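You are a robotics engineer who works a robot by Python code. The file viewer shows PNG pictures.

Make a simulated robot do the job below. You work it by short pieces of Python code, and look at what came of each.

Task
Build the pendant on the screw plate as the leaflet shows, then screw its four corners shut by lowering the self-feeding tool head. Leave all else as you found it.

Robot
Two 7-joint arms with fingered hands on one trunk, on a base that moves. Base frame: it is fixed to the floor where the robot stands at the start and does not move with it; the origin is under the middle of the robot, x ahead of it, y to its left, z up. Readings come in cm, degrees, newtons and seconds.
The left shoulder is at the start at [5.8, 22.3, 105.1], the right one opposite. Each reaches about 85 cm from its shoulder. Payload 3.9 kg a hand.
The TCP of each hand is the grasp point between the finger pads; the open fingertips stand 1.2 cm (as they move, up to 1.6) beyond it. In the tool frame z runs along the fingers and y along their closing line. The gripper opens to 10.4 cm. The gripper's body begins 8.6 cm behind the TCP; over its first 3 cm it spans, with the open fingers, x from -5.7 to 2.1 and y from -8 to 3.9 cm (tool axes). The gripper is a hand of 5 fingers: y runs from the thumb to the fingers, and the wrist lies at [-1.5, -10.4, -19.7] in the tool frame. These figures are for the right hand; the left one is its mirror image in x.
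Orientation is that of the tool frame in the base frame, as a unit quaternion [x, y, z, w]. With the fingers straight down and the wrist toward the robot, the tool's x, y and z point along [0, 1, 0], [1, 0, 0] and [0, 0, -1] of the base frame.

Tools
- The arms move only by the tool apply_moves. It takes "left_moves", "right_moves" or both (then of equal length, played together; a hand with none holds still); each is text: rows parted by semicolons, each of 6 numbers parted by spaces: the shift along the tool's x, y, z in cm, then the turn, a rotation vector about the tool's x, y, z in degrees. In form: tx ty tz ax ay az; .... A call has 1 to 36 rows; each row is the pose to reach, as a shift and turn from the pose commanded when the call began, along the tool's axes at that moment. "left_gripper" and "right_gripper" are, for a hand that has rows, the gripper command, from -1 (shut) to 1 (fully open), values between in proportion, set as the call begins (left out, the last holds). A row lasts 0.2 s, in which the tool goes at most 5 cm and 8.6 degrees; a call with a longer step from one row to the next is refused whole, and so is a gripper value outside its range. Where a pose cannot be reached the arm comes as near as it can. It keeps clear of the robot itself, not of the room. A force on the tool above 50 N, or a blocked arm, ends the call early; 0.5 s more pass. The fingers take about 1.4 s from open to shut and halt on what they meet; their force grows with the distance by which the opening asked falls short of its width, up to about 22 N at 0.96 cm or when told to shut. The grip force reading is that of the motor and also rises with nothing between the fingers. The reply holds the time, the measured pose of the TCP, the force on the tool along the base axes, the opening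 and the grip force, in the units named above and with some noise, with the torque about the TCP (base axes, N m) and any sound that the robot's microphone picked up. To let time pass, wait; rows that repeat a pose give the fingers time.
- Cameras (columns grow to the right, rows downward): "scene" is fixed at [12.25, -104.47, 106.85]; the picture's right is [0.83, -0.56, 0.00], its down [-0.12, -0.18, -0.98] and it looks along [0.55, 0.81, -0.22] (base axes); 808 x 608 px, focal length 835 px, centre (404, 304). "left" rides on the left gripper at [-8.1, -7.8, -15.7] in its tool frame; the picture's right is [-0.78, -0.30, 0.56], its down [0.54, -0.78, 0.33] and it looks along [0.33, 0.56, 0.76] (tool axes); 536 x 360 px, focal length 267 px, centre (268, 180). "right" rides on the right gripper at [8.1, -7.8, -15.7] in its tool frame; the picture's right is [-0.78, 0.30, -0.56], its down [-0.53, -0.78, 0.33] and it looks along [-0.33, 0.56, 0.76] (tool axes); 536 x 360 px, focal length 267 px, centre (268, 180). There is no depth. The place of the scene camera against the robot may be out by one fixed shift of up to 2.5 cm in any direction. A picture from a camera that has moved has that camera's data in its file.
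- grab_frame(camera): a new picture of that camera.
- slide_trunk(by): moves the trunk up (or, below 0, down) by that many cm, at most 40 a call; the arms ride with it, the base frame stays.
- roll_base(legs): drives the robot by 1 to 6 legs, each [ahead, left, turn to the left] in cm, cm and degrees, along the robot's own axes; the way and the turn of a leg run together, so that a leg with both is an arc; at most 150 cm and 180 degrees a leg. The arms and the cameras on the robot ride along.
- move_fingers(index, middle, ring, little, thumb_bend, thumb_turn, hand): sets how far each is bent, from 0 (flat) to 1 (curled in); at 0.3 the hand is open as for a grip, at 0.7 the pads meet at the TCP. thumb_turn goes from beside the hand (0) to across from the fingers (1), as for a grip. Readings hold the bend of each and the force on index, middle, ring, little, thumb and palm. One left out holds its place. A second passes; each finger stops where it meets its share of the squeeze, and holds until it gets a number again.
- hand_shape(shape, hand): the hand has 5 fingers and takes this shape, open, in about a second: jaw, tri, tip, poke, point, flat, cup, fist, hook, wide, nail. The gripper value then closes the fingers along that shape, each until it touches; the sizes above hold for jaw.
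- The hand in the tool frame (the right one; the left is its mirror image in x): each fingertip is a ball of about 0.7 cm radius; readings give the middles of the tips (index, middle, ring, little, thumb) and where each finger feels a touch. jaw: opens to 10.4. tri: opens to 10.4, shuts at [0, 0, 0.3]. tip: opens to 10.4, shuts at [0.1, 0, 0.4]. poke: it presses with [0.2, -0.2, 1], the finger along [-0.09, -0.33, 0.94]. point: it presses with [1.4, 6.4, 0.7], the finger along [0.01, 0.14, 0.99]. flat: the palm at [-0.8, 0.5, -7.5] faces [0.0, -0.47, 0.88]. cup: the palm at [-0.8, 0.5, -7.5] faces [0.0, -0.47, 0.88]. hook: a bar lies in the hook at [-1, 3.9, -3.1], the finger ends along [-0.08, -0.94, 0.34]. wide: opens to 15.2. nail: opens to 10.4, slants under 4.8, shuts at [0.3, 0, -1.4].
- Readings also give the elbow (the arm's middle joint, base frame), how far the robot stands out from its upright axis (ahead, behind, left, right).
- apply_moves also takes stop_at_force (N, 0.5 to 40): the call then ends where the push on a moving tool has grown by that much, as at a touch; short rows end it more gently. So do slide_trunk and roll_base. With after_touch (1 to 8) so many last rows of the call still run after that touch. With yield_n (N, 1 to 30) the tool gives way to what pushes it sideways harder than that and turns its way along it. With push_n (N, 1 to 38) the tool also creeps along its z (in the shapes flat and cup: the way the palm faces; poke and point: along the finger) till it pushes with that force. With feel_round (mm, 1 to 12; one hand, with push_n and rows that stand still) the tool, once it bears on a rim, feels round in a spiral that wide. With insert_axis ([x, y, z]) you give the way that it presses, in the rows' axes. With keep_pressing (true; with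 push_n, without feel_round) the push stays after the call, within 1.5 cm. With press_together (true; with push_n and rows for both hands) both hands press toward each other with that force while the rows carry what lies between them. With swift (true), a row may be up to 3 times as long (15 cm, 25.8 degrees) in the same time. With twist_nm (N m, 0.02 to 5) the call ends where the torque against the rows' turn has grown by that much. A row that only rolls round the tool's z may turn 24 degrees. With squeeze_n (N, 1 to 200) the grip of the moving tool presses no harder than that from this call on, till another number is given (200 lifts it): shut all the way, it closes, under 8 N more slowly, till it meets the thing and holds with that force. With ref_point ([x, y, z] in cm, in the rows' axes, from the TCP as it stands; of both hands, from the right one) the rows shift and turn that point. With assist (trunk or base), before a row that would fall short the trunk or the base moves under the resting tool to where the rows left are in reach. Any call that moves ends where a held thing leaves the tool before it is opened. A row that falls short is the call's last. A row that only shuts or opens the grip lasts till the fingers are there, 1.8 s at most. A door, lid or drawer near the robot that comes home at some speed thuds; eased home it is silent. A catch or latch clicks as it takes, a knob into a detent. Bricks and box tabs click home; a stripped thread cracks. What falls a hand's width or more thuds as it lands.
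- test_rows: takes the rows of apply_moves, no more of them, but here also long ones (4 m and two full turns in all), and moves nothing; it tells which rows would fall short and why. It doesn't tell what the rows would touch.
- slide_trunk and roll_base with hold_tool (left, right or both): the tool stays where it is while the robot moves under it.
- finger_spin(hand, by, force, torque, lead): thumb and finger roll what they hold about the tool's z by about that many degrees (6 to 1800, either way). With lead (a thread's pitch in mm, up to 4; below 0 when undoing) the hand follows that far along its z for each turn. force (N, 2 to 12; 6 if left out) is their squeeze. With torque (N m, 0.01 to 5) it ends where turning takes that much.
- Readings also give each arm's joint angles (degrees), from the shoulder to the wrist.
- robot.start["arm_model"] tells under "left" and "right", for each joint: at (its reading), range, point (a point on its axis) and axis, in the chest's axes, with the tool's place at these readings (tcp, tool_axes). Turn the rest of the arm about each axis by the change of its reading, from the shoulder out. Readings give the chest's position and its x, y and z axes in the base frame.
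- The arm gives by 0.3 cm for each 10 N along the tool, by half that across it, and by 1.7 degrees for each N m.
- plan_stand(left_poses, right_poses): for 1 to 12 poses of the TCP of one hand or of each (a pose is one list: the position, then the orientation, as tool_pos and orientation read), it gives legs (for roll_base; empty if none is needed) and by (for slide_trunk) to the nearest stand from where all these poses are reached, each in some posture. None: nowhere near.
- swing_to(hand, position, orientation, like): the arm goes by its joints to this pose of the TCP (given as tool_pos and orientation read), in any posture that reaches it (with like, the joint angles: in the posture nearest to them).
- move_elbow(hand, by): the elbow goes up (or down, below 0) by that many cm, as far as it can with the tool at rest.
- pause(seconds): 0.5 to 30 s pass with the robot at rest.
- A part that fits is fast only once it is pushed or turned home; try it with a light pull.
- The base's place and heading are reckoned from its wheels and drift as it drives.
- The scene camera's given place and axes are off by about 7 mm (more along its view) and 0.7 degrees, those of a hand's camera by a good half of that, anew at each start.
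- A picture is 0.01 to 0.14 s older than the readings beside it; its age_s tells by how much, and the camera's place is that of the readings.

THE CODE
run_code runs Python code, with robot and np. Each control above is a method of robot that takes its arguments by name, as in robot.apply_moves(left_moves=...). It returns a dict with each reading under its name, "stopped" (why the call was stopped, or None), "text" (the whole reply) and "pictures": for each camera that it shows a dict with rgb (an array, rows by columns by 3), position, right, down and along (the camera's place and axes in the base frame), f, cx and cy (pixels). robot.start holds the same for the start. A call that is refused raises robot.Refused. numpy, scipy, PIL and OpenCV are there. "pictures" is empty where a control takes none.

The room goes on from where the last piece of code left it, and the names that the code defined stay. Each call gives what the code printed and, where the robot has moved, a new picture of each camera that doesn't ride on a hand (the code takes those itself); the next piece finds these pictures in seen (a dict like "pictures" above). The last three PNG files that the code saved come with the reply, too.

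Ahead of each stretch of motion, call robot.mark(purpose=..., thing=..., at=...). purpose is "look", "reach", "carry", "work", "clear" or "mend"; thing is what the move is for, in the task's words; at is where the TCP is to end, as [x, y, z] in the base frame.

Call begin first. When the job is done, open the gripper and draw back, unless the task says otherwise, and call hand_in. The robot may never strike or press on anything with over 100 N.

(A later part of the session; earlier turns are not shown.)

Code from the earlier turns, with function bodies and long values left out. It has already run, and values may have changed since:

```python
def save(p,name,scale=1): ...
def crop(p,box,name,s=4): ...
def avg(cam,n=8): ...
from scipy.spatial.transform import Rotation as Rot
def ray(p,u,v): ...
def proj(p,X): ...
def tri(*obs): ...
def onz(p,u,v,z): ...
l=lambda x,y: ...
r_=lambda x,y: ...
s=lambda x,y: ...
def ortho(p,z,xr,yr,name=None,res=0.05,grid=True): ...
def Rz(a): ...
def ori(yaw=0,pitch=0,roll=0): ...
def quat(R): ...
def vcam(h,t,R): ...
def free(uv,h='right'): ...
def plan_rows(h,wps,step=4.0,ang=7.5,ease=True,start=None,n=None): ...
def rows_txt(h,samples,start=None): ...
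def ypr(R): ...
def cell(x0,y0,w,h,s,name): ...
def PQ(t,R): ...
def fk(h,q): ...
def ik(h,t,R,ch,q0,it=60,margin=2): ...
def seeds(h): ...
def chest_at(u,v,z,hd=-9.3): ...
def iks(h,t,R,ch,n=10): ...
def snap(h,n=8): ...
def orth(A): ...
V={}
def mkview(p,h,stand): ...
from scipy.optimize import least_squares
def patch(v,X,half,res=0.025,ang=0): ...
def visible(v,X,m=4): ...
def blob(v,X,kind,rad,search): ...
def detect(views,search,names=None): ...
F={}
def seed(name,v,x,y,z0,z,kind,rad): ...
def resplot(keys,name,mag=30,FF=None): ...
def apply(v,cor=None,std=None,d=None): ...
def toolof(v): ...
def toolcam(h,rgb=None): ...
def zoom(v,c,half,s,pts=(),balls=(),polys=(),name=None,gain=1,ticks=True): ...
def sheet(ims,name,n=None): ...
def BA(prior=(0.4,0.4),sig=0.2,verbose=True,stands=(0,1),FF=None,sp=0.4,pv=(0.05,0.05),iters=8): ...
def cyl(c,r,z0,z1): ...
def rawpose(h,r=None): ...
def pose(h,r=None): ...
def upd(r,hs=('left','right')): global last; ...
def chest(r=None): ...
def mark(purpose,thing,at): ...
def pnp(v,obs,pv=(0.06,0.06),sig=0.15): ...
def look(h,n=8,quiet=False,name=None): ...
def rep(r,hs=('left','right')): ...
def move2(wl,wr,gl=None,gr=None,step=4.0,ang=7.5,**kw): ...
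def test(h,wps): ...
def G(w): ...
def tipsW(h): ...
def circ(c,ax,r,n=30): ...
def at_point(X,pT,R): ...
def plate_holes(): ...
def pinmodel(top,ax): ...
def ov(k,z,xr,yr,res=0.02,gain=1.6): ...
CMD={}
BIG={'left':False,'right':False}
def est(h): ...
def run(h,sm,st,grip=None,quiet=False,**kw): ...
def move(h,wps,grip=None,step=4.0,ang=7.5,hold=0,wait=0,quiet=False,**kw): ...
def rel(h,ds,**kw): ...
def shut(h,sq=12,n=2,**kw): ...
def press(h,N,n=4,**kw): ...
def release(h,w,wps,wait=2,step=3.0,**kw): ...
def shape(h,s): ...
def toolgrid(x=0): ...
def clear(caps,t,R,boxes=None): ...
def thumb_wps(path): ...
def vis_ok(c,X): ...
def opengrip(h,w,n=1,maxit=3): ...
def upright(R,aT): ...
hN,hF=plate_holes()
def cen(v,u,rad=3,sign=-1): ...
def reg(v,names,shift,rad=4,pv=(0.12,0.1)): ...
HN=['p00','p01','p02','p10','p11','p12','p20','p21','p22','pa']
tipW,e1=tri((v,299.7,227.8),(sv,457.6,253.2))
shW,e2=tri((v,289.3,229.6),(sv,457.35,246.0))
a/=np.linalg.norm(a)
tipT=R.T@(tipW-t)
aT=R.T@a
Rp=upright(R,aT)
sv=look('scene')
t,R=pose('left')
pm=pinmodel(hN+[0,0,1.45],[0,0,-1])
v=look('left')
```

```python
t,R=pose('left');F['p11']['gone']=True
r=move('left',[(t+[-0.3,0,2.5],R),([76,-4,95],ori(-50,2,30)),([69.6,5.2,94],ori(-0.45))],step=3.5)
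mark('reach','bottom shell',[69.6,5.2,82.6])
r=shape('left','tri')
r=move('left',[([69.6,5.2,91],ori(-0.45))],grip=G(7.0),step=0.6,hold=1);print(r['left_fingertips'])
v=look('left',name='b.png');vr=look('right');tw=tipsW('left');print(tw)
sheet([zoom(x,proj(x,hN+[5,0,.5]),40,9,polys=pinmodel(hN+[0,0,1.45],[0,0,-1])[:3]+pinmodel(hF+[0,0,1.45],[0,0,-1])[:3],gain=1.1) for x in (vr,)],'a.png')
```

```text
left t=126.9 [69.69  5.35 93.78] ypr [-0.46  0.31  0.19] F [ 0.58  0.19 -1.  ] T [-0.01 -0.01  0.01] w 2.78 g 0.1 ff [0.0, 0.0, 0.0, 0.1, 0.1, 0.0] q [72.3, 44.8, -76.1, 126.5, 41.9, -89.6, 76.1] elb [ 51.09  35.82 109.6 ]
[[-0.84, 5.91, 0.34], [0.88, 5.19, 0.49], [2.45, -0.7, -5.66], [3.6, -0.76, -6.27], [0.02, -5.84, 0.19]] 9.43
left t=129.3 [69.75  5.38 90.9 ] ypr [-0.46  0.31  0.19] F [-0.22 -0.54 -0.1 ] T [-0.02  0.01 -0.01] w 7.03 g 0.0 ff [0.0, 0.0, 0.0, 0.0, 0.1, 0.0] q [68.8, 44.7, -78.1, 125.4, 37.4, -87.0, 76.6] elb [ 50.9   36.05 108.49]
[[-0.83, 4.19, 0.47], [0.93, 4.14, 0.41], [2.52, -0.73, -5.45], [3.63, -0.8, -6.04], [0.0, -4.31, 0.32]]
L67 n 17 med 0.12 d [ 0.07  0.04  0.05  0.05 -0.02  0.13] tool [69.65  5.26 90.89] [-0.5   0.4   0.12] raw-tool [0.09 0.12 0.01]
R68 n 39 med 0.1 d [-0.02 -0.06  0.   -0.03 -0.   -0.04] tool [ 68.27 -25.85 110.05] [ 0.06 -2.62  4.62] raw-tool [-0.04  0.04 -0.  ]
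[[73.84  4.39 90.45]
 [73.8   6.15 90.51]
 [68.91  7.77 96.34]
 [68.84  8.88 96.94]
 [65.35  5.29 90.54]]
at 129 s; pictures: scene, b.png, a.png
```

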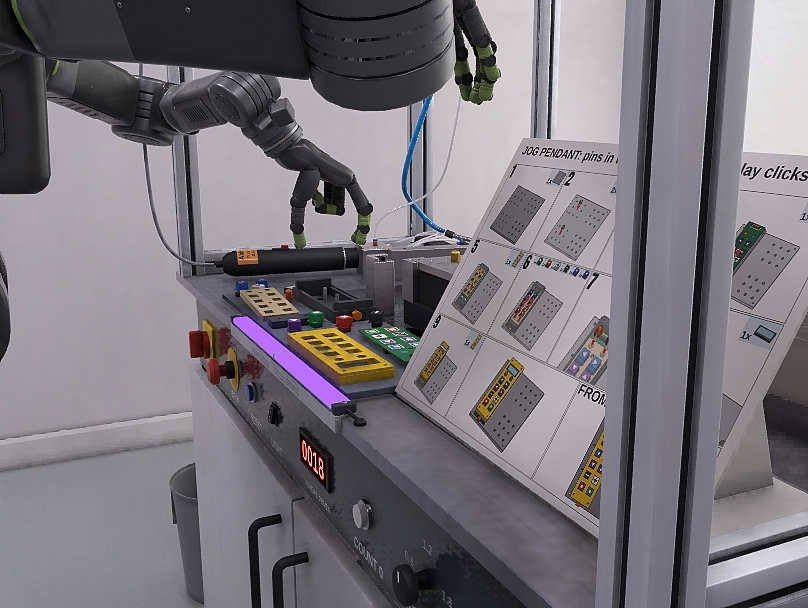

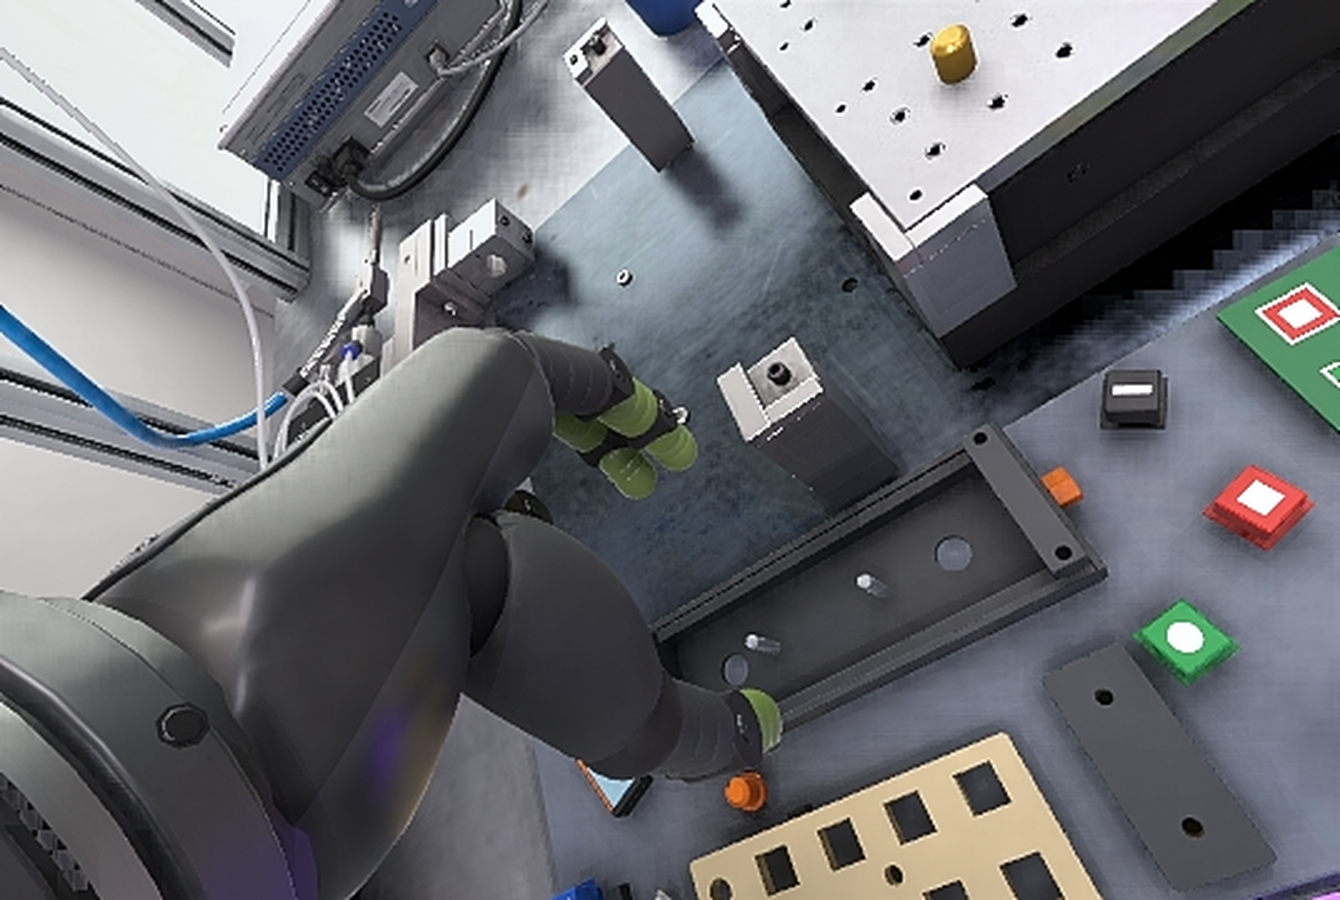

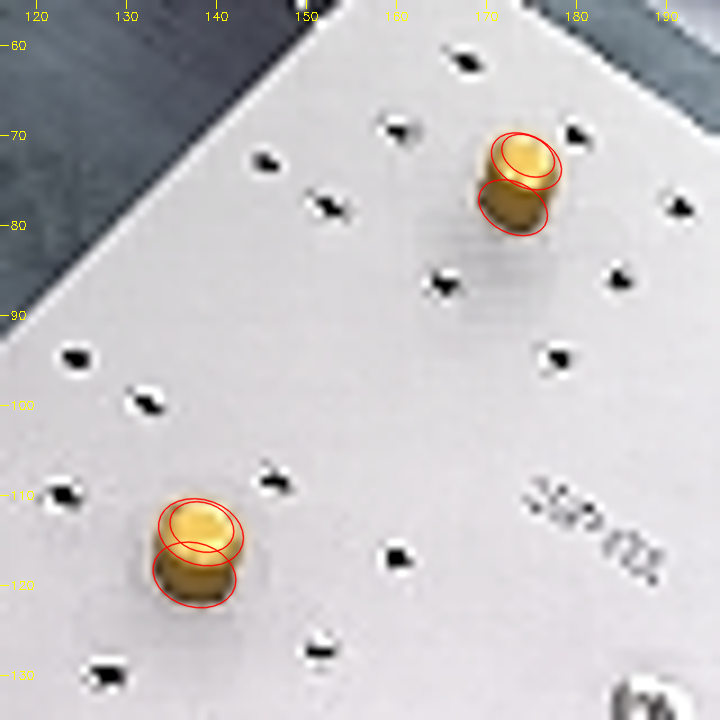

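```python
r=move('left',[([69.63,5.3,85],ori(-0.45)),([69.63,5.3,82.6],ori(-0.45))],step=1.2,hold=1,stop_at_force=4)
if not r['stopped']:
    r=shut('left',12,n=2)
v=look('left',name='b.png');print(tipsW('left'));vS=v
```

```text
left t=133.1 [69.47  5.38 82.64] ypr [-0.53 -0.41  0.05] F [-0.51  0.02  0.1 ] T [0.02 0.01 0.  ] w 7.03 g 0.0 ff [0.0, 0.0, 0.1, 0.0, 0.1, 0.0] q [60.6, 43.9, -83.6, 119.4, 26.8, -78.6, 78.8] elb [ 49.65  35.48 104.45]
left t=134.8 [69.51  5.38 82.53] ypr [-0.46 -0.4  -0.11] F [ 0.33 -0.15  1.5 ] T [ 0.01 -0.01  0.05] w 5.43 g 11.6 ff [6.5, 5.6, 0.1, 0.1, 11.2, 0.0] q [60.5, 43.9, -83.6, 119.4, 26.7, -78.5, 78.8] elb [ 49.65  35.48 104.45]
  >> left_mean force [0.71, -0.18, 0.55]
  >> left_touch [[-0.8, 2.85, 0.35], [0.83, 2.85, 0.45], None, None, [-0.03, -3.13, 0.31]]
[[-0.83, 3.41, 0.4], [0.95, 3.39, 0.39], [2.54, -0.68, -6.22], [3.64, -0.77, -6.86], [-0.04, -3.57, 0.29]]
L69 n 4 med 0.18 d [-0.03  0.04  0.02 -0.03 -0.03 -0.01] tool [69.48  5.34 82.6 ] [-0.39 -0.31  0.1 ] raw-tool [ 0.03  0.04 -0.07]
[[72.88  4.49 82.18]
 [72.87  6.27 82.2 ]
 [68.85  7.88 88.83]
 [68.77  8.97 89.47]
 [65.91  5.33 82.33]]
at 135 s; pictures: scene, b.png
```

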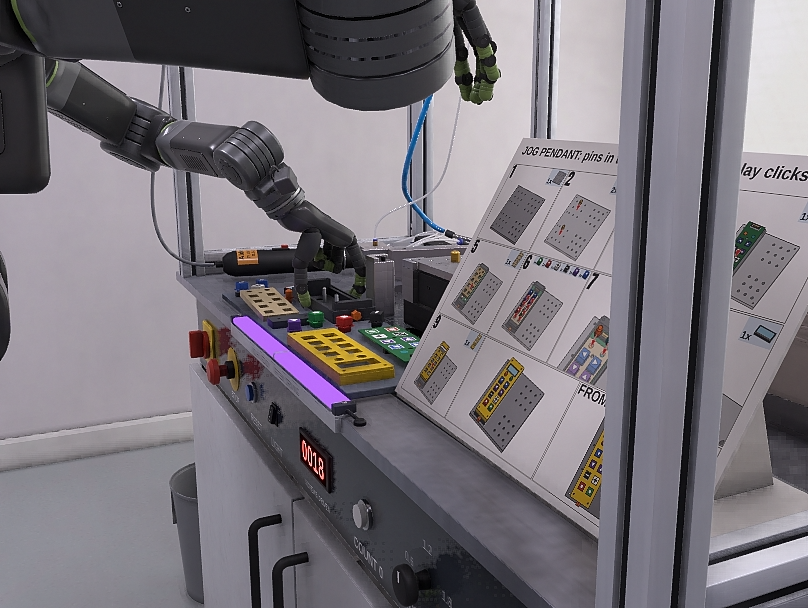

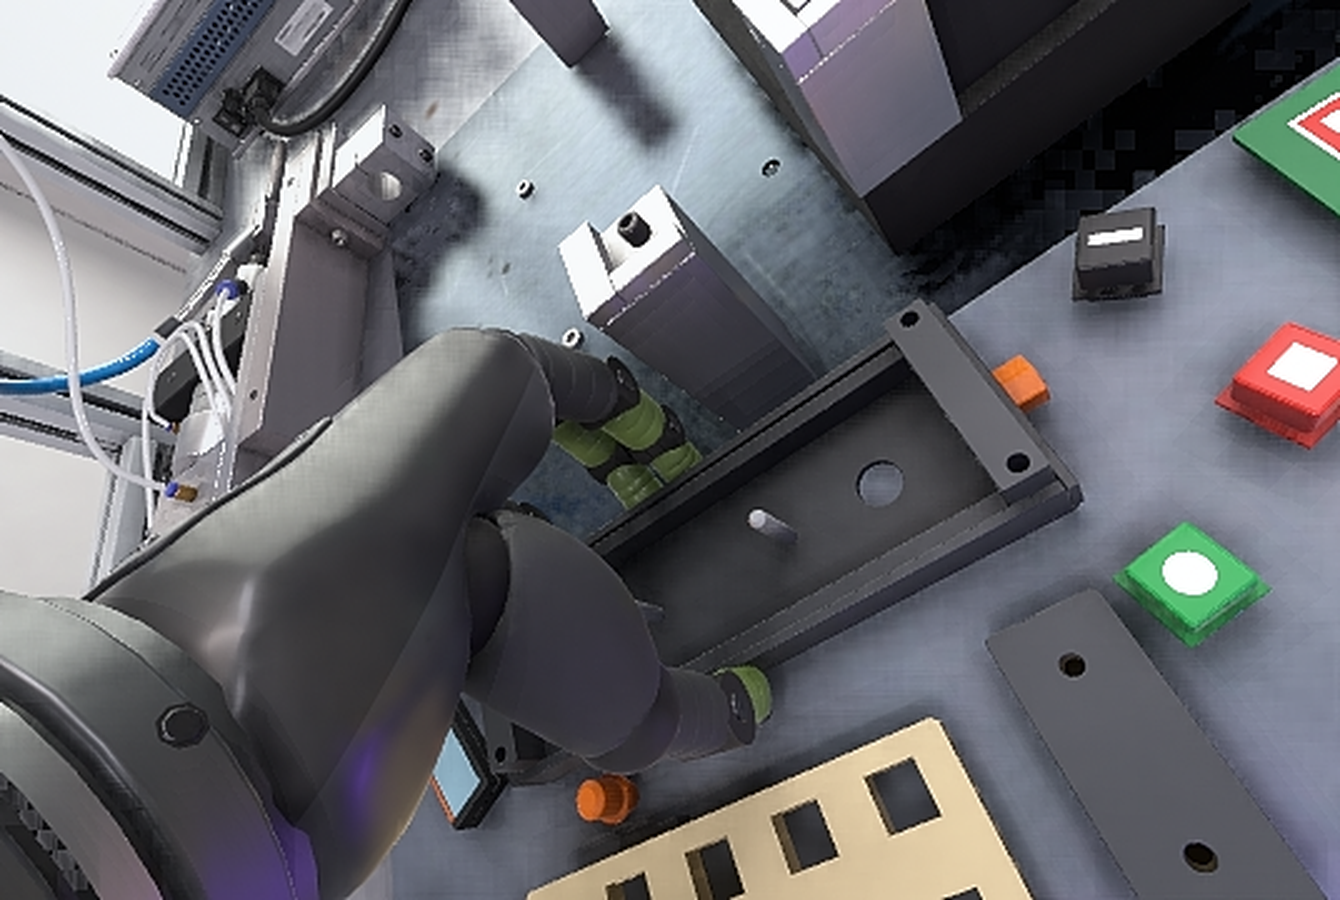

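```python
for n in ('s1','s2','s3','s4'): F[n]['obs'].pop(vS['k'],None);F[n]['gone']=True
def trifeat(X,kind,rad,keys,sr=0.35):
    ob=[]
    for k in keys:
        if visible({**V[k],'nomask':False},X):
            o=blob(V[k],np.array(X,float),kind,rad,sr)
            if o is not None: ob.append((V[k],*o))
    return tri(*ob)
ks=['L0','L1','L2','L3','L35','L36','L67','R4','R5','R0']
def frame(o,yaw): return (np.array(o,float),Rz(yaw))
S=np.array([F[n]['X'] for n in ('s1','s2','s3','s4')]);sc=S.mean(0);d=S[2:].mean(0)-S[:2].mean(0);sy=np.degrees(np.arctan2(d[1],d[0]));print(sc,sy)
fs=frame([sc[0],sc[1],81.15],sy)
for X,kind,rad in (([69.6,7.1,83.85],'white',.2),([69.57,2.1,83.85],'white',.2),([69.55,-0.5,81.3],'white',.6),([69.63,9.5,81.3],'white',.6)):
    X,e=trifeat(X,kind,rad,ks);print(fs[1].T@(X-fs[0]),e)
print([fs[1].T@(X-fs[0]) for X in S])
```

```text
[69.59  4.51 83.99] 89.56032962988269
[ 2.89 -0.01  2.47] [0.2, 0.3, 0.3, 0.1, 0.1, 0.2, 0.1, 0.2]
[-2.08  0.04  2.53] [0.0, 0.0]
[-4.99  0.    0.21] [0.0, 0.4, 0.0, 0.5, 0.5, 0.5, 0.2, 0.2, 0.2, 0.2]
[5.02 0.03 0.24] [0.1, 0.2, 0.1, 0.2, 0.2, 0.1, 0.1, 0.3]
[array([-7.99, -2.3 ,  2.82]), array([-8.  ,  2.3 ,  2.81]), array([ 8.  , -2.31,  2.84]), array([7.99, 2.31, 2.88])]
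at 135 s; pictures: none, as the robot has not moved
```

```python
def mul(A,Bb): return (A[0]+A[1]@Bb[0],A[1]@Bb[1])
def inv(A): return (-A[1].T@A[0],A[1].T)
def app(A,X): return A[0]+np.array(X,float)@A[1].T
def fit_part(v,feats,init,sr=0.35,pr=(0.3,0.3,0.08,1.5,1.5,3),show=True,extra=()):
    """feats: list of (local xyz,kind,rad); init: W pose. returns W pose"""
    T=init
    for s in (sr,0.25):
        ob=list(extra)
        for X,kind,rad in feats:
            W=app(T,X)
            if not visible(v,W,5): continue
            o=blob(v,W,kind,rad,s)
            if o is not None: ob.append((v,X,o))
        mk=lambda d:(init[0]+d[:3],Rot.from_rotvec(d[3:],degrees=True).as_matrix()@init[1])
        def res(d):
            e=np.ravel([proj(w,app(mk(d),X))-o for w,X,o in ob])/0.2;e=np.sign(e)*np.sqrt(4*np.log1p(e*e/4))
            return np.r_[e,d/np.array(pr)]
        d=least_squares(res,np.zeros(6)).x;T=mk(d)
    if show: print('fit d',d,'res',[round(float(np.linalg.norm(proj(w,app(T,X))-o)),2) for w,X,o in ob])
    return T
def dpose(T,Tg): return np.r_[T[0]-Tg[0],Rot.from_matrix(T[1]@Tg[1].T).as_rotvec(degrees=True)]
SHELL=[([-8,-2.3,2.83],'dark',.22),([-8,2.3,2.83],'dark',.22),([8,2.3,2.83],'dark',.22),([-2.1,0,2.52],'white',.2)]
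fs2=fit_part(vS,SHELL,fs,pr=(.3,.3,.03,.3,.3,2));held=mul(inv(vS['tool']),fs2);print(held[0])
PEND=frame([(hN[0]+hF[0])/2,(hN[1]+hF[1])/2,89.11],np.degrees(np.arctan2(hF[1]-hN[1],hF[0]-hN[0])));print(PEND)
def tool_for(T,held,dz=0): return mul((T[0]+[0,0,dz],T[1]),inv(held))
t,R=pose('left');tg=tool_for(PEND,held,2.0);print(tg[0],ypr(tg[1]))
wps=[(t+[-0.2,0,1.0],R),(t+[-0.6,0,10.5],R),([78,-3,95],ori(-45)),(tg[0]+[0,0,1.5],tg[1]),tg]
test('left',wps+[tool_for(PEND,held,0)])
```

```text
fit d [-0.13  0.02  0.04  0.17  0.06  0.22] res [0.12, 0.11, 0.16, 0.25]
[-0.81 -0.    1.41]
(array([86.33, -9.7 , 89.11]), array([[ 1.,  0.,  0.],
       [-0.,  1., -0.],
       [-0.,  0.,  1.]]))
[87.15 -9.71 92.52] [-90.36  -0.25  -0.07]
TEST every row is in reach
at 135 s; pictures: scene
```

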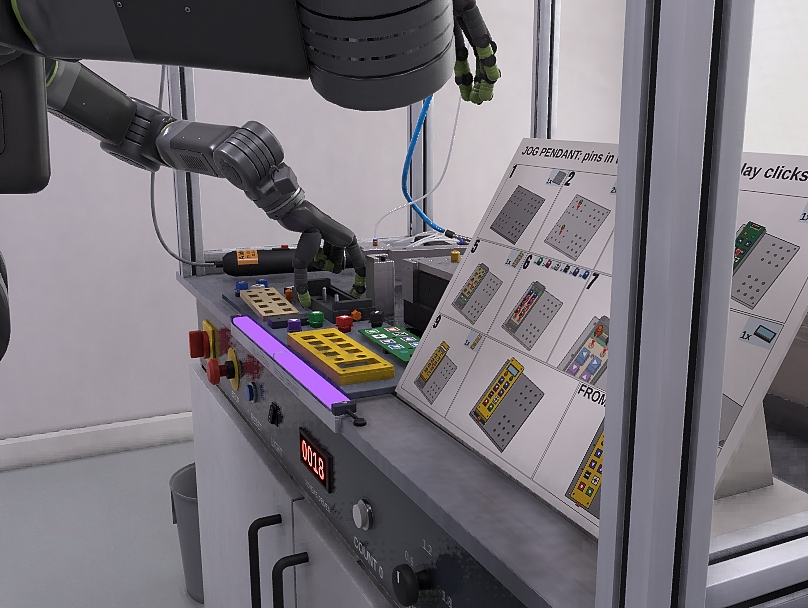

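```python
mark('carry','bottom shell',tool_for(PEND,held,0)[0])
r=move('left',wps,step=3.2,ang=6,hold=3)
v=look('left',name='b.png');vr=look('right');sv=look('scene')
T=fit_part(v,SHELL,mul(v['tool'],held));print('shell-target',dpose(T,PEND),'held',mul(inv(v['tool']),T)[0])
def box(T,a0,a1,b0,b1,z): return app(T,[[a0,b0,z],[a1,b0,z],[a1,b1,z],[a0,b1,z]])
pl=[box(T,-8.75,8.75,-3,3,0),box(T,-8.75,8.75,-3,3,1.65),circ(app(T,[-5,0,.22]),[0,0,1],.63),circ(app(T,[5,0,.22]),[0,0,1],.63),circ(hN+[0,0,1.45],[0,0,1],.45),circ(hF+[0,0,1.45],[0,0,1],.45)]
sheet([zoom(vr,proj(vr,T[0]),60,6,polys=pl,gain=1.3),zoom(sv,proj(sv,T[0]+[-7,0,0]),60,6,polys=pl,gain=1.3)],'a.png')
```

```text
left t=140.6 [87.21 -9.66 92.7 ] ypr [-90.2   -0.47   0.08] F [ 0.3   0.05 -2.6 ] T [ 0.   -0.02  0.01] w 5.32 g 12.2 ff [6.2, 5.2, 0.0, 0.0, 11.5, 0.0] q [82.0, -0.1, -68.1, 28.0, 99.7, -75.8, -68.5] elb [ 60.62  12.36 112.86]
  >> left_mean force [0.11, 0.09, -2.59]
  >> left_touch [[-0.9, 2.94, 0.38], [0.92, 2.87, 0.44], None, None, [-0.12, -3.12, 0.32]]
L70 n 10 med 0.08 d [0.12 0.08 0.   0.   0.07 0.06] tool [87.28 -9.6  92.6 ] [-90.17  -0.33   0.03] raw-tool [-0.08 -0.06  0.1 ]
R71 n 22 med 0.09 d [-0.03 -0.05  0.08 -0.05  0.01 -0.03] tool [ 68.26 -25.92 110.01] [ 0.08 -2.57  4.67] raw-tool [-0.02  0.03  0.02]
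fit d [ 0.04  0.14 -0.03  1.54 -2.89  0.51] res [0.15, 0.1, 0.09, 0.14]
shell-target [ 0.18  0.25  2.04  1.62 -3.    0.7 ] held [-0.77 -0.14  1.45]
at 141 s; pictures: scene, b.png, a.png
```

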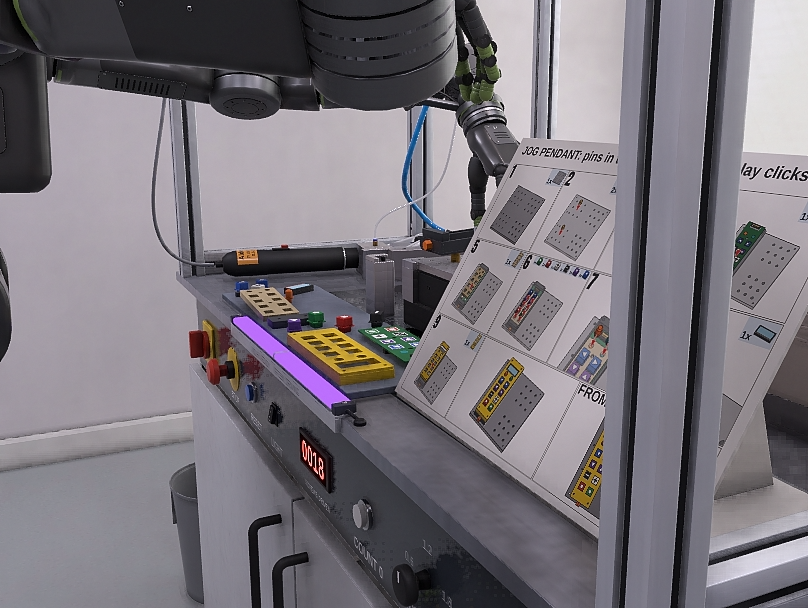

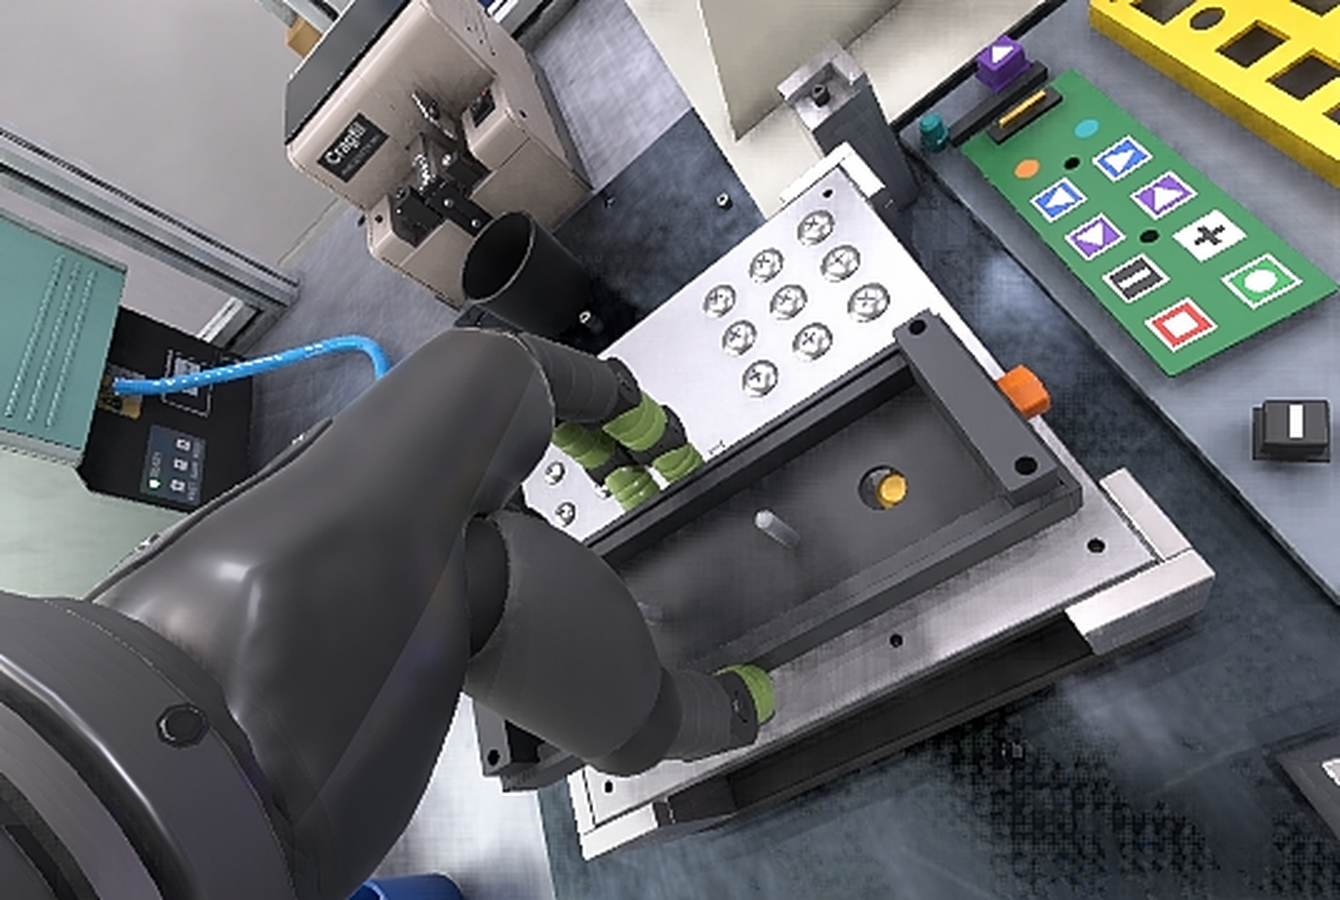

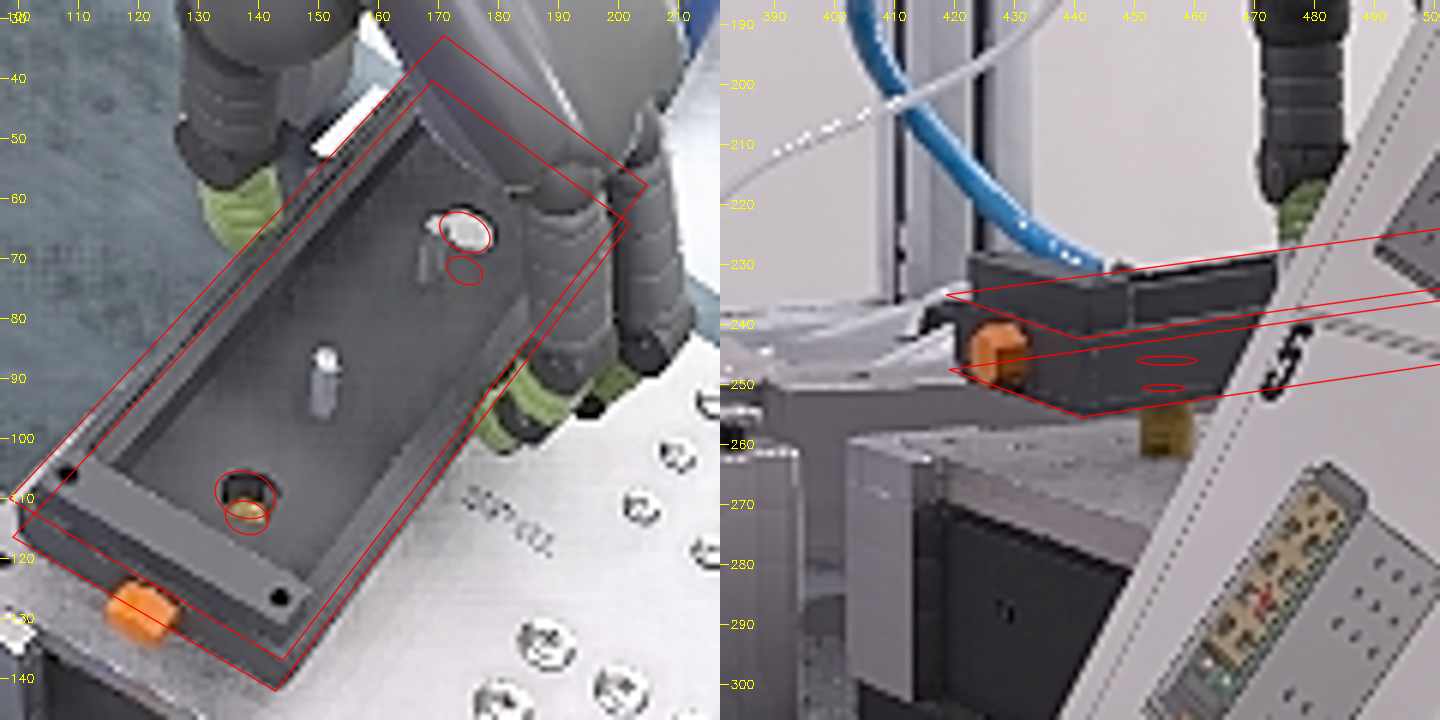

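```python
def fit2(views,feats,init,sr=0.35,pr=(0.3,0.3,0.15,2,2,3),skip=()):
    T=init
    for s in (sr,0.25):
        ob=[]
        for iv,v in enumerate(views):
            for j,(X,kind,rad) in enumerate(feats):
                if (iv,j) in skip: continue
                W=app(T,X)
                if not visible(v,W,5): continue
                o=blob(v,W,kind,rad,s)
                if o is not None: ob.append((v,X,o,(iv,j)))
        mk=lambda d:(init[0]+d[:3],Rot.from_rotvec(d[3:],degrees=True).as_matrix()@init[1])
        def res(d):
            e=np.ravel([proj(w,app(mk(d),X))-o for w,X,o,_ in ob])/0.2;e=np.sign(e)*np.sqrt(4*np.log1p(e*e/4))
            return np.r_[e,d/np.array(pr)]
        d=least_squares(res,np.zeros(6)).x;T=mk(d)
    print('fit d',d,'res',{k:round(float(np.linalg.norm(proj(w,app(T,X))-o)),2) for w,X,o,k in ob})
    return T
T=fit2([v,vr],SHELL,T,skip=[(1,2)]);print(dpose(T,PEND));held=mul(inv(v['tool']),T)
BIG['left']=False
r=move('left',[tool_for(PEND,held,1.7)],grip=-1,squeeze_n=20,step=0.3,ang=1.5,hold=3)
v=look('left');vr=look('right')
T=fit2([v,vr],SHELL,mul(v['tool'],held),skip=[(1,2)]);print('shell-target',dpose(T,PEND));held=mul(inv(v['tool']),T)
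pl=[circ(app(T,[-5,0,.22]),[0,0,1],.63),circ(app(T,[5,0,.22]),[0,0,1],.63),circ(hN+[0,0,1.45],[0,0,1],.45),circ(hF+[0,0,1.45],[0,0,1],.45)]
sheet([zoom(v,proj(v,hN+[0,0,1.5]),20,12,polys=pl,gain=1.3),zoom(vr,proj(vr,hN+[0,0,1.5]),20,12,polys=pl,gain=1.3),zoom(vr,proj(vr,hF+[0,0,1.5]),20,12,polys=pl,gain=1.3)],'a.png')
```

```text
fit d [ 0.03 -0.1  -0.04 -1.26 -0.94  0.24] res {(0, 0): 0.07, (0, 1): 0.05, (0, 2): 0.06, (0, 3): 0.58, (1, 0): 0.05, (1, 1): 0.12, (1, 3): 0.22}
[ 0.21  0.16  2.    0.36 -3.93  0.98]
left t=142.4 [86.96 -9.82 92.35] ypr [-91.25   0.05  -3.1 ] F [-1.12  0.02 -3.  ] T [ 0.    0.   -0.03] w 5.09 g 20.2 ff [10.1, 9.4, 0.0, 0.1, 19.4, 0.1] q [85.7, -10.0, -73.0, 5.4, 108.6, -80.4, -80.0] elb [ 60.07   6.91 114.83]
  >> left_mean force [-0.05, -0.14, -2.42]
  >> left_touch [[-0.88, 2.95, 0.36], [0.88, 2.84, 0.41], None, None, [0.01, -3.11, 0.32]]
  >> left hand out of reach, approached as far as the arm can row 6 (row 6: the arm is stretched; short by 0.3 cm and 1.0 degrees)
L73 n 11 med 0.1 d [ 0.1  -0.02  0.02  0.03  0.06  0.07] tool [86.97 -9.79 92.24] [-91.25   0.06  -3.06] raw-tool [-0.01 -0.04  0.11]
R74 n 21 med 0.08 d [-0.04 -0.03  0.08 -0.06  0.02 -0.01] tool [ 68.27 -25.92 109.99] [ 0.08 -2.6   4.67] raw-tool [-0.13 -0.   -0.15]
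fit d [ 0.05  0.04 -0.04 -0.07 -0.86 -0.98] res {(0, 0): 0.11, (0, 1): 0.07, (0, 2): 0.07, (0, 3): 0.43, (1, 0): 0.12, (1, 1): 0.13, (1, 3): 0.22}
shell-target [-0.13  0.02  1.64 -0.08 -1.69 -1.06]
at 142 s; pictures: scene, a.png
```

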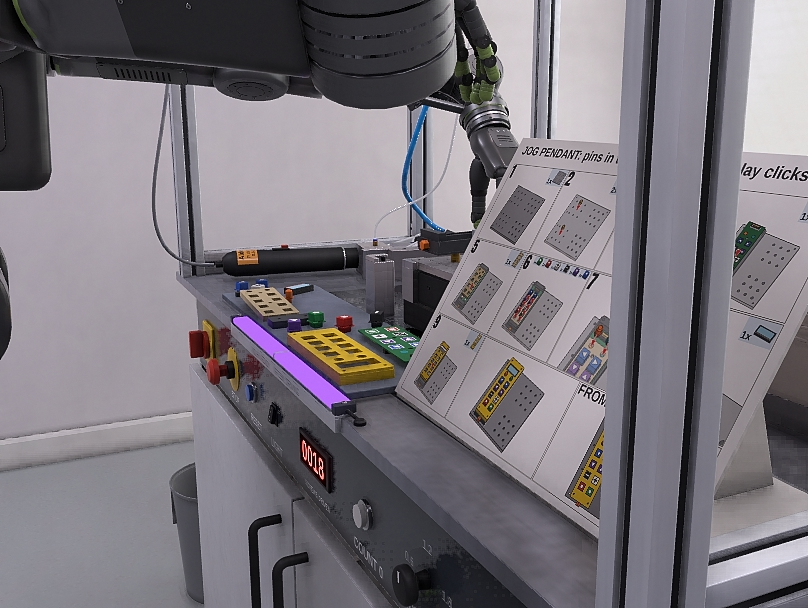

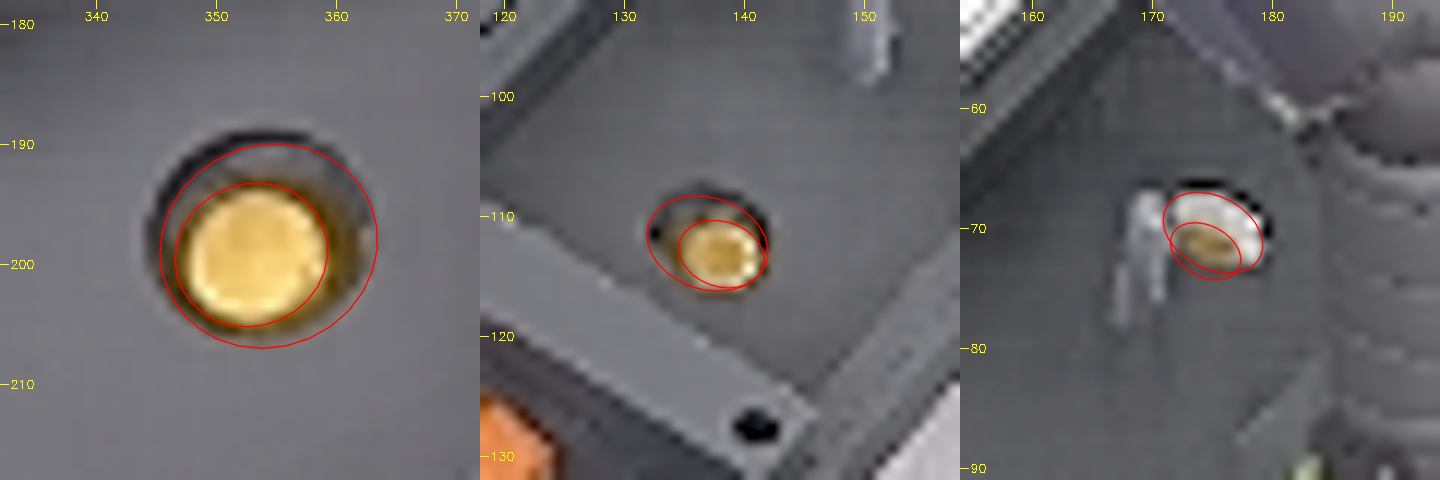

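```python
def tilt(T,rv): return (T[0],Rot.from_rotvec(rv,degrees=True).as_matrix()@T[1])
CMD.pop('left',None)
Tt=tilt(PEND,[0,-3.2,0])
# commanded pose is 1 deg further in roll than reached
t,R=pose('left');CMD['left']=(t+[0.15,0,0],Rot.from_rotvec([0,0.85,0],degrees=True).as_matrix()@R);st=CMD['left']
tg=tool_for(Tt,held,1.8);print(tg[0],ypr(tg[1]))
r=run('left',plan_rows('left',[tg],0.3,1.0,start=st)+[tg]*3,st)
v=look('left');vr=look('right')
T=fit2([v,vr],SHELL,mul(v['tool'],held),skip=[(1,2)]);print('shell-target',dpose(T,PEND));held=mul(inv(v['tool']),T)
pl=[circ(app(T,[-5,0,.3]),[0,0,1],.68),circ(app(T,[5,0,.3]),[0,0,1],.68),circ(hN+[0,0,1.45],[0,0,1],.45),circ(hF+[0,0,1.45],[0,0,1],.45)]
sheet([zoom(v,proj(v,hN+[0,0,1.5]),20,12,polys=pl,gain=1.3),zoom(vr,proj(vr,hN+[0,0,1.5]),20,12,polys=pl,gain=1.3),zoom(vr,proj(vr,hF+[0,0,1.5]),20,12,polys=pl,gain=1.3)],'a.png')
```

```text
[87.06 -9.79 92.42] [-90.19  -0.01  -1.55]
left t=143.7 [86.7  -9.91 92.4 ] ypr [-90.32   0.17  -0.68] F [ 0.63  0.51 -3.2 ] T [-0.   -0.06  0.01] w 5.09 g 20.0 ff [10.1, 9.1, 0.0, 0.1, 19.2, 0.0] q [82.3, 0.4, -70.6, 28.8, 102.9, -75.3, -67.9] elb [ 60.54  12.35 112.65]
  >> left_mean force [-0.08, -0.18, -2.15]
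  >> left_touch [[-0.9, 2.9, 0.41], [0.86, 2.94, 0.33], None, None, [-0.04, -3.09, 0.3]]
L75 n 11 med 0.12 d [ 0.01  0.05 -0.07 -0.03  0.11  0.02] tool [86.84 -9.88 92.44] [-90.24   0.25  -0.89] raw-tool [-0.14 -0.02 -0.04]
R76 n 21 med 0.07 d [-0.02 -0.06  0.08 -0.06  0.   -0.02] tool [ 68.28 -25.94 109.99] [ 0.06 -2.61  4.68] raw-tool [-0.15  0.01 -0.13]
fit d [ 0.01 -0.01 -0.01 -0.14 -0.12  0.02] res {(0, 0): 0.08, (0, 1): 0.15, (0, 2): 0.01, (0, 3): 0.48, (1, 0): 0.06, (1, 1): 0.14, (1, 3): 0.24}
shell-target [-0.21 -0.11  1.81 -0.4  -3.98 -0.02]
at 144 s; pictures: scene, a.png
```

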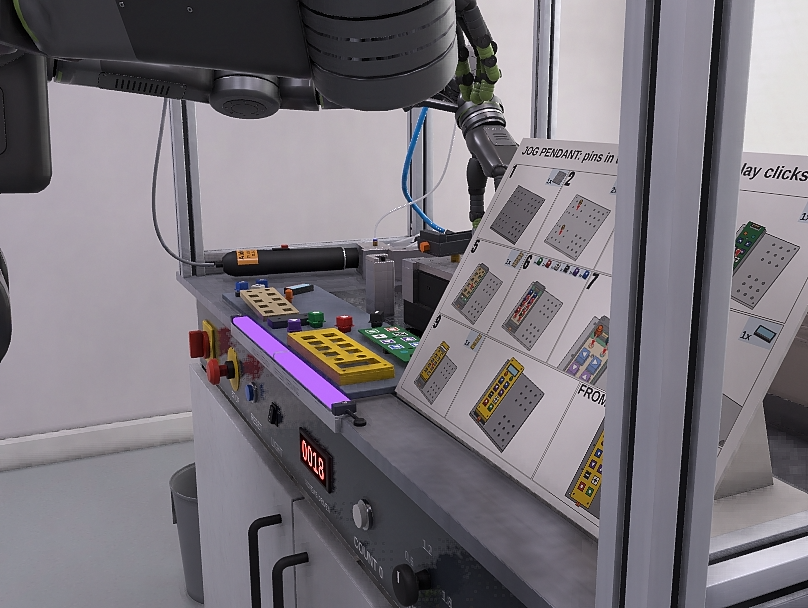

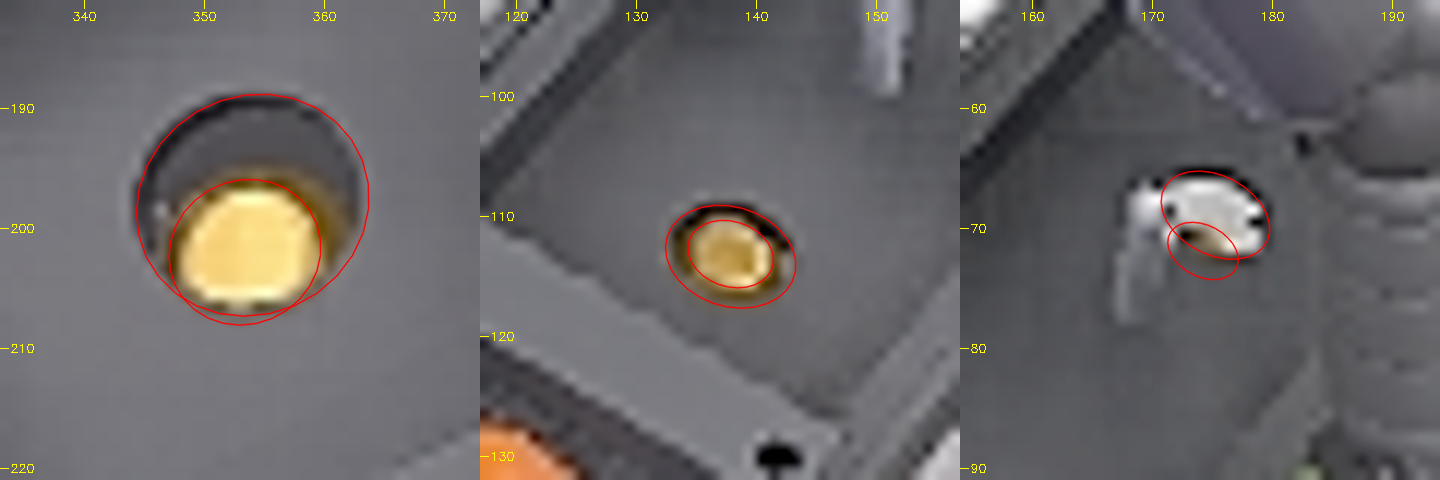

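```python
mark('work','bottom shell',tool_for(PEND,held,0)[0])
BIG['left']=False;CMD.pop('left',None)
Tt=tilt(PEND,[0,-3.4,0])
a=tool_for(Tt,held,1.8);b=tool_for(Tt,held,0.4)
r=move('left',[a,a,(b[0],b[1])],step=0.17,ang=1,stop_at_force=4)
v=look('left');vr=look('right')
T=fit2([v,vr],SHELL,mul(v['tool'],held),skip=[(1,2)]);print('shell-target',dpose(T,PEND));held=mul(inv(v['tool']),T)
sheet([zoom(v,proj(v,hN+[0,0,1.0]),25,10,gain=1.3),zoom(vr,proj(vr,hN+[0,0,1.0]),25,10,gain=1.3),zoom(vr,proj(vr,hF+[0,0,1.0]),25,10,gain=1.3)],'a.png')
```

```text
left t=146.8 [87.   -9.61 91.01] ypr [-90.44  -0.01  -1.27] F [-0.56 -0.29 -1.5 ] T [-0.04 -0.02  0.  ] w 5.09 g 19.5 ff [10.7, 9.7, 0.0, 0.0, 19.9, 0.0] q [81.8, -2.0, -70.1, 23.2, 102.7, -75.8, -71.4] elb [ 60.63  11.32 112.37]
  >> left_touch [[-0.85, 2.84, 0.4], [0.97, 2.9, 0.4], None, None, [-0.08, -3.13, 0.35]]
L77 n 9 med 0.11 d [ 0.05  0.04 -0.05 -0.04  0.08  0.  ] tool [87.05 -9.65 91.09] [-90.31  -0.02  -1.34] raw-tool [-0.06  0.04 -0.08]
R78 n 20 med 0.06 d [-0.05 -0.04  0.09 -0.04  0.02 -0.03] tool [ 68.24 -25.94 110.02] [ 0.08 -2.56  4.67] raw-tool [-0.13  0.   -0.15]
fit d [-0.   -0.01  0.01 -0.13 -0.13  0.51] res {(0, 0): 0.14, (0, 1): 0.05, (0, 2): 0.03, (0, 3): 0.3, (1, 0): 0.07, (1, 1): 0.07, (1, 3): 0.18}
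shell-target [-0.    0.12  0.47 -0.25 -3.67  0.43]
at 147 s; pictures: scene, a.png
```

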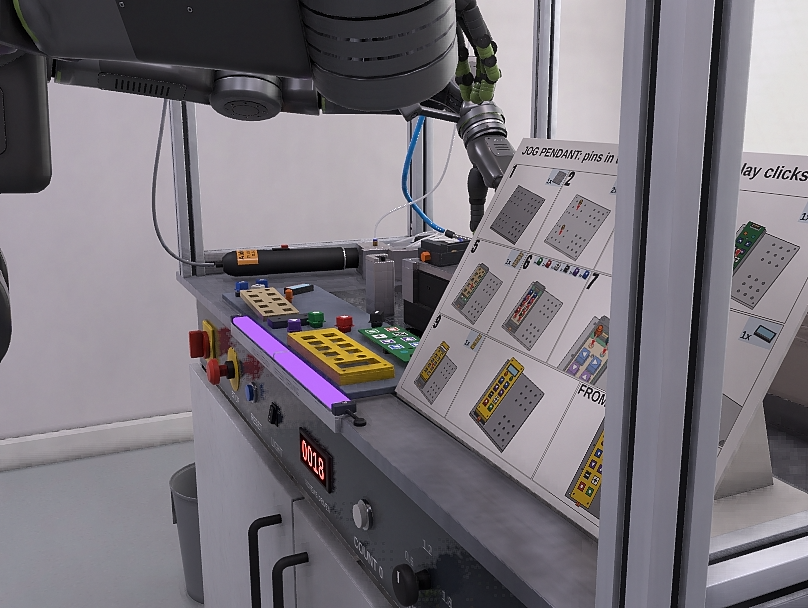

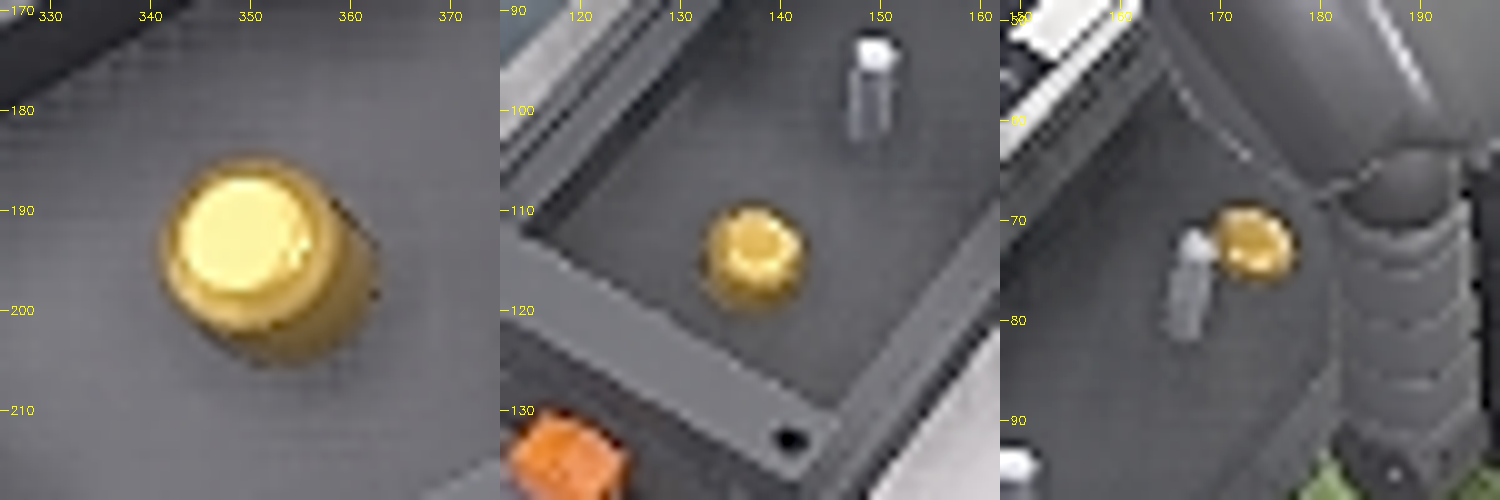

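```python
r=rel('left',[[0,-0.08,-0.1],[0,-0.08,-0.65]],step=0.1,grip=-1,squeeze_n=9,stop_at_force=7)
v=look('left');vr=look('right')
T=fit2([v,vr],SHELL,mul(v['tool'],held),skip=[(1,2)],sr=0.5,pr=(.3,.3,.2,2,4,2));print('shell-target',dpose(T,PEND));held=mul(inv(v['tool']),T)
```

```text
left t=148.9 [87.08 -9.76 90.69] ypr [-90.33  -0.01  -1.27] F [ 0.72 -0.09  2.3 ] T [-0.08 -0.01  0.03] w 4.84 g 9.4 ff [4.2, 3.5, 0.1, 0.1, 8.0, 0.0] q [81.7, -3.1, -69.8, 21.0, 102.7, -75.7, -72.7] elb [ 60.2   10.37 112.42]
  >> left_touch [[-0.89, 2.89, 0.39], [0.9, 2.99, 0.41], None, None, [-0.05, -3.14, 0.35]]
L79 n 9 med 0.13 d [ 0.08  0.02  0.02 -0.07  0.01 -0.  ] tool [87.1  -9.77 90.61] [-90.26   0.01  -1.4 ] raw-tool [-0.02  0.01  0.08]
R80 n 22 med 0.06 d [-0.05 -0.02  0.08 -0.07  0.05 -0.03] tool [ 68.21 -25.91 110.04] [ 0.06 -2.54  4.64] raw-tool [-0.12 -0.01 -0.15]
fit d [-0.07 -0.03 -0.09  0.55  3.58 -0.39] res {(0, 0): 0.03, (0, 1): 0.08, (0, 2): 0.11, (0, 3): 0.38, (1, 0): 0.01, (1, 1): 0.14, (1, 3): 0.21}
shell-target [-0.02 -0.03 -0.09  0.27 -0.03  0.07]
at 149 s; pictures: scene
```

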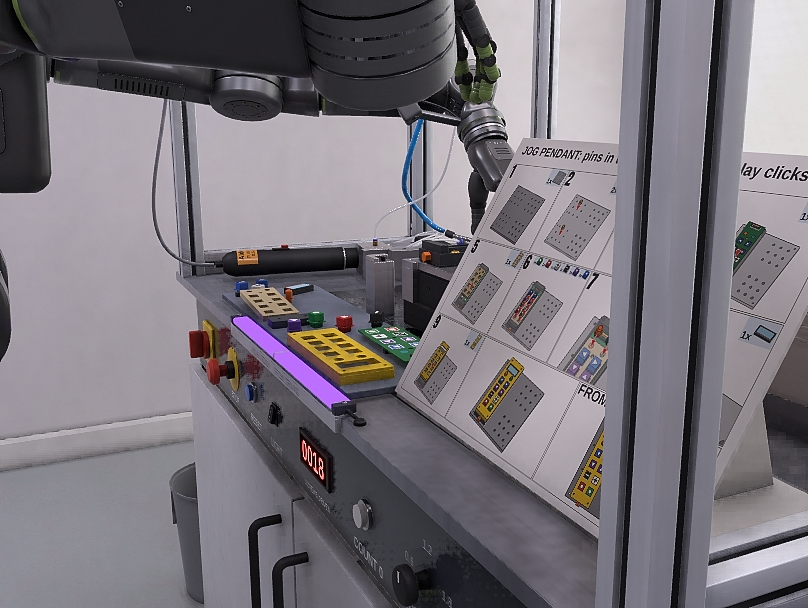

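```python
mark('clear','bottom shell',[66,9,98])
r=opengrip('left',6.8)
t,R=pose('left')
if max(r['left_finger forces'])<1:
    r=move('left',[(t+[-0.3,0,4.5],ori(-90)),([76,2,98],ori(-50)),([66,9,98],ori(-15))],step=3.8)
for n in [k for k in F if k[0]=='p' and k[1] in '012345']: F[n]['gone']=True
v=look('left',name='b.png');vr=look('right',name='a.png')
SHELL=[([-8,-2.3,2.75],'dark',.22),([-8,2.3,2.75],'dark',.22),([8,2.3,2.75],'dark',.22),([8,-2.3,2.75],'dark',.22)]
T=fit2([v,vr],SHELL,PEND,pr=(.3,.3,.2,.3,.3,2));print('shell-target',dpose(T,PEND))
```

```text
open 151.2 6.97 0.0 [0.0, 0.0, 0.0, 0.0, 0.0, 0.1] [-0.86, 4.08, 0.37] [0.0, -4.2, 0.32]
left t=154.9 [65.89  9.12 97.97] ypr [-14.72  -0.13   0.22] F [ 0.1  -0.59 -1.  ] T [-0.    0.01 -0.01] w 6.98 g 0.1 ff [0.0, 0.1, 0.1, 0.0, 0.0, 0.0] q [79.2, 59.3, -75.4, 134.8, 55.7, -78.4, 60.8] elb [ 46.12  41.41 114.35]
L81 n 16 med 0.16 d [-0.04  0.03  0.   -0.04  0.08  0.05] tool [65.87  9.   97.99] [-14.83  -0.1    0.28] raw-tool [ 0.02  0.12 -0.02]
R82 n 20 med 0.08 d [-0.1   0.03 -0.07 -0.11 -0.01 -0.04] tool [ 68.27 -25.83 110.06] [ 0.09 -2.63  4.66] raw-tool [-0.12  0.05 -0.11]
fit d [-0.03 -0.08  0.01  0.06 -0.03  0.04] res {(0, 0): 0.1, (0, 1): 0.1, (0, 2): 0.15, (1, 0): 0.05, (1, 1): 0.19, (1, 2): 0.11, (1, 3): 0.05}
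shell-target [-0.03 -0.08  0.01  0.06 -0.03  0.04]
at 155 s; pictures: scene, b.png, a.png
```

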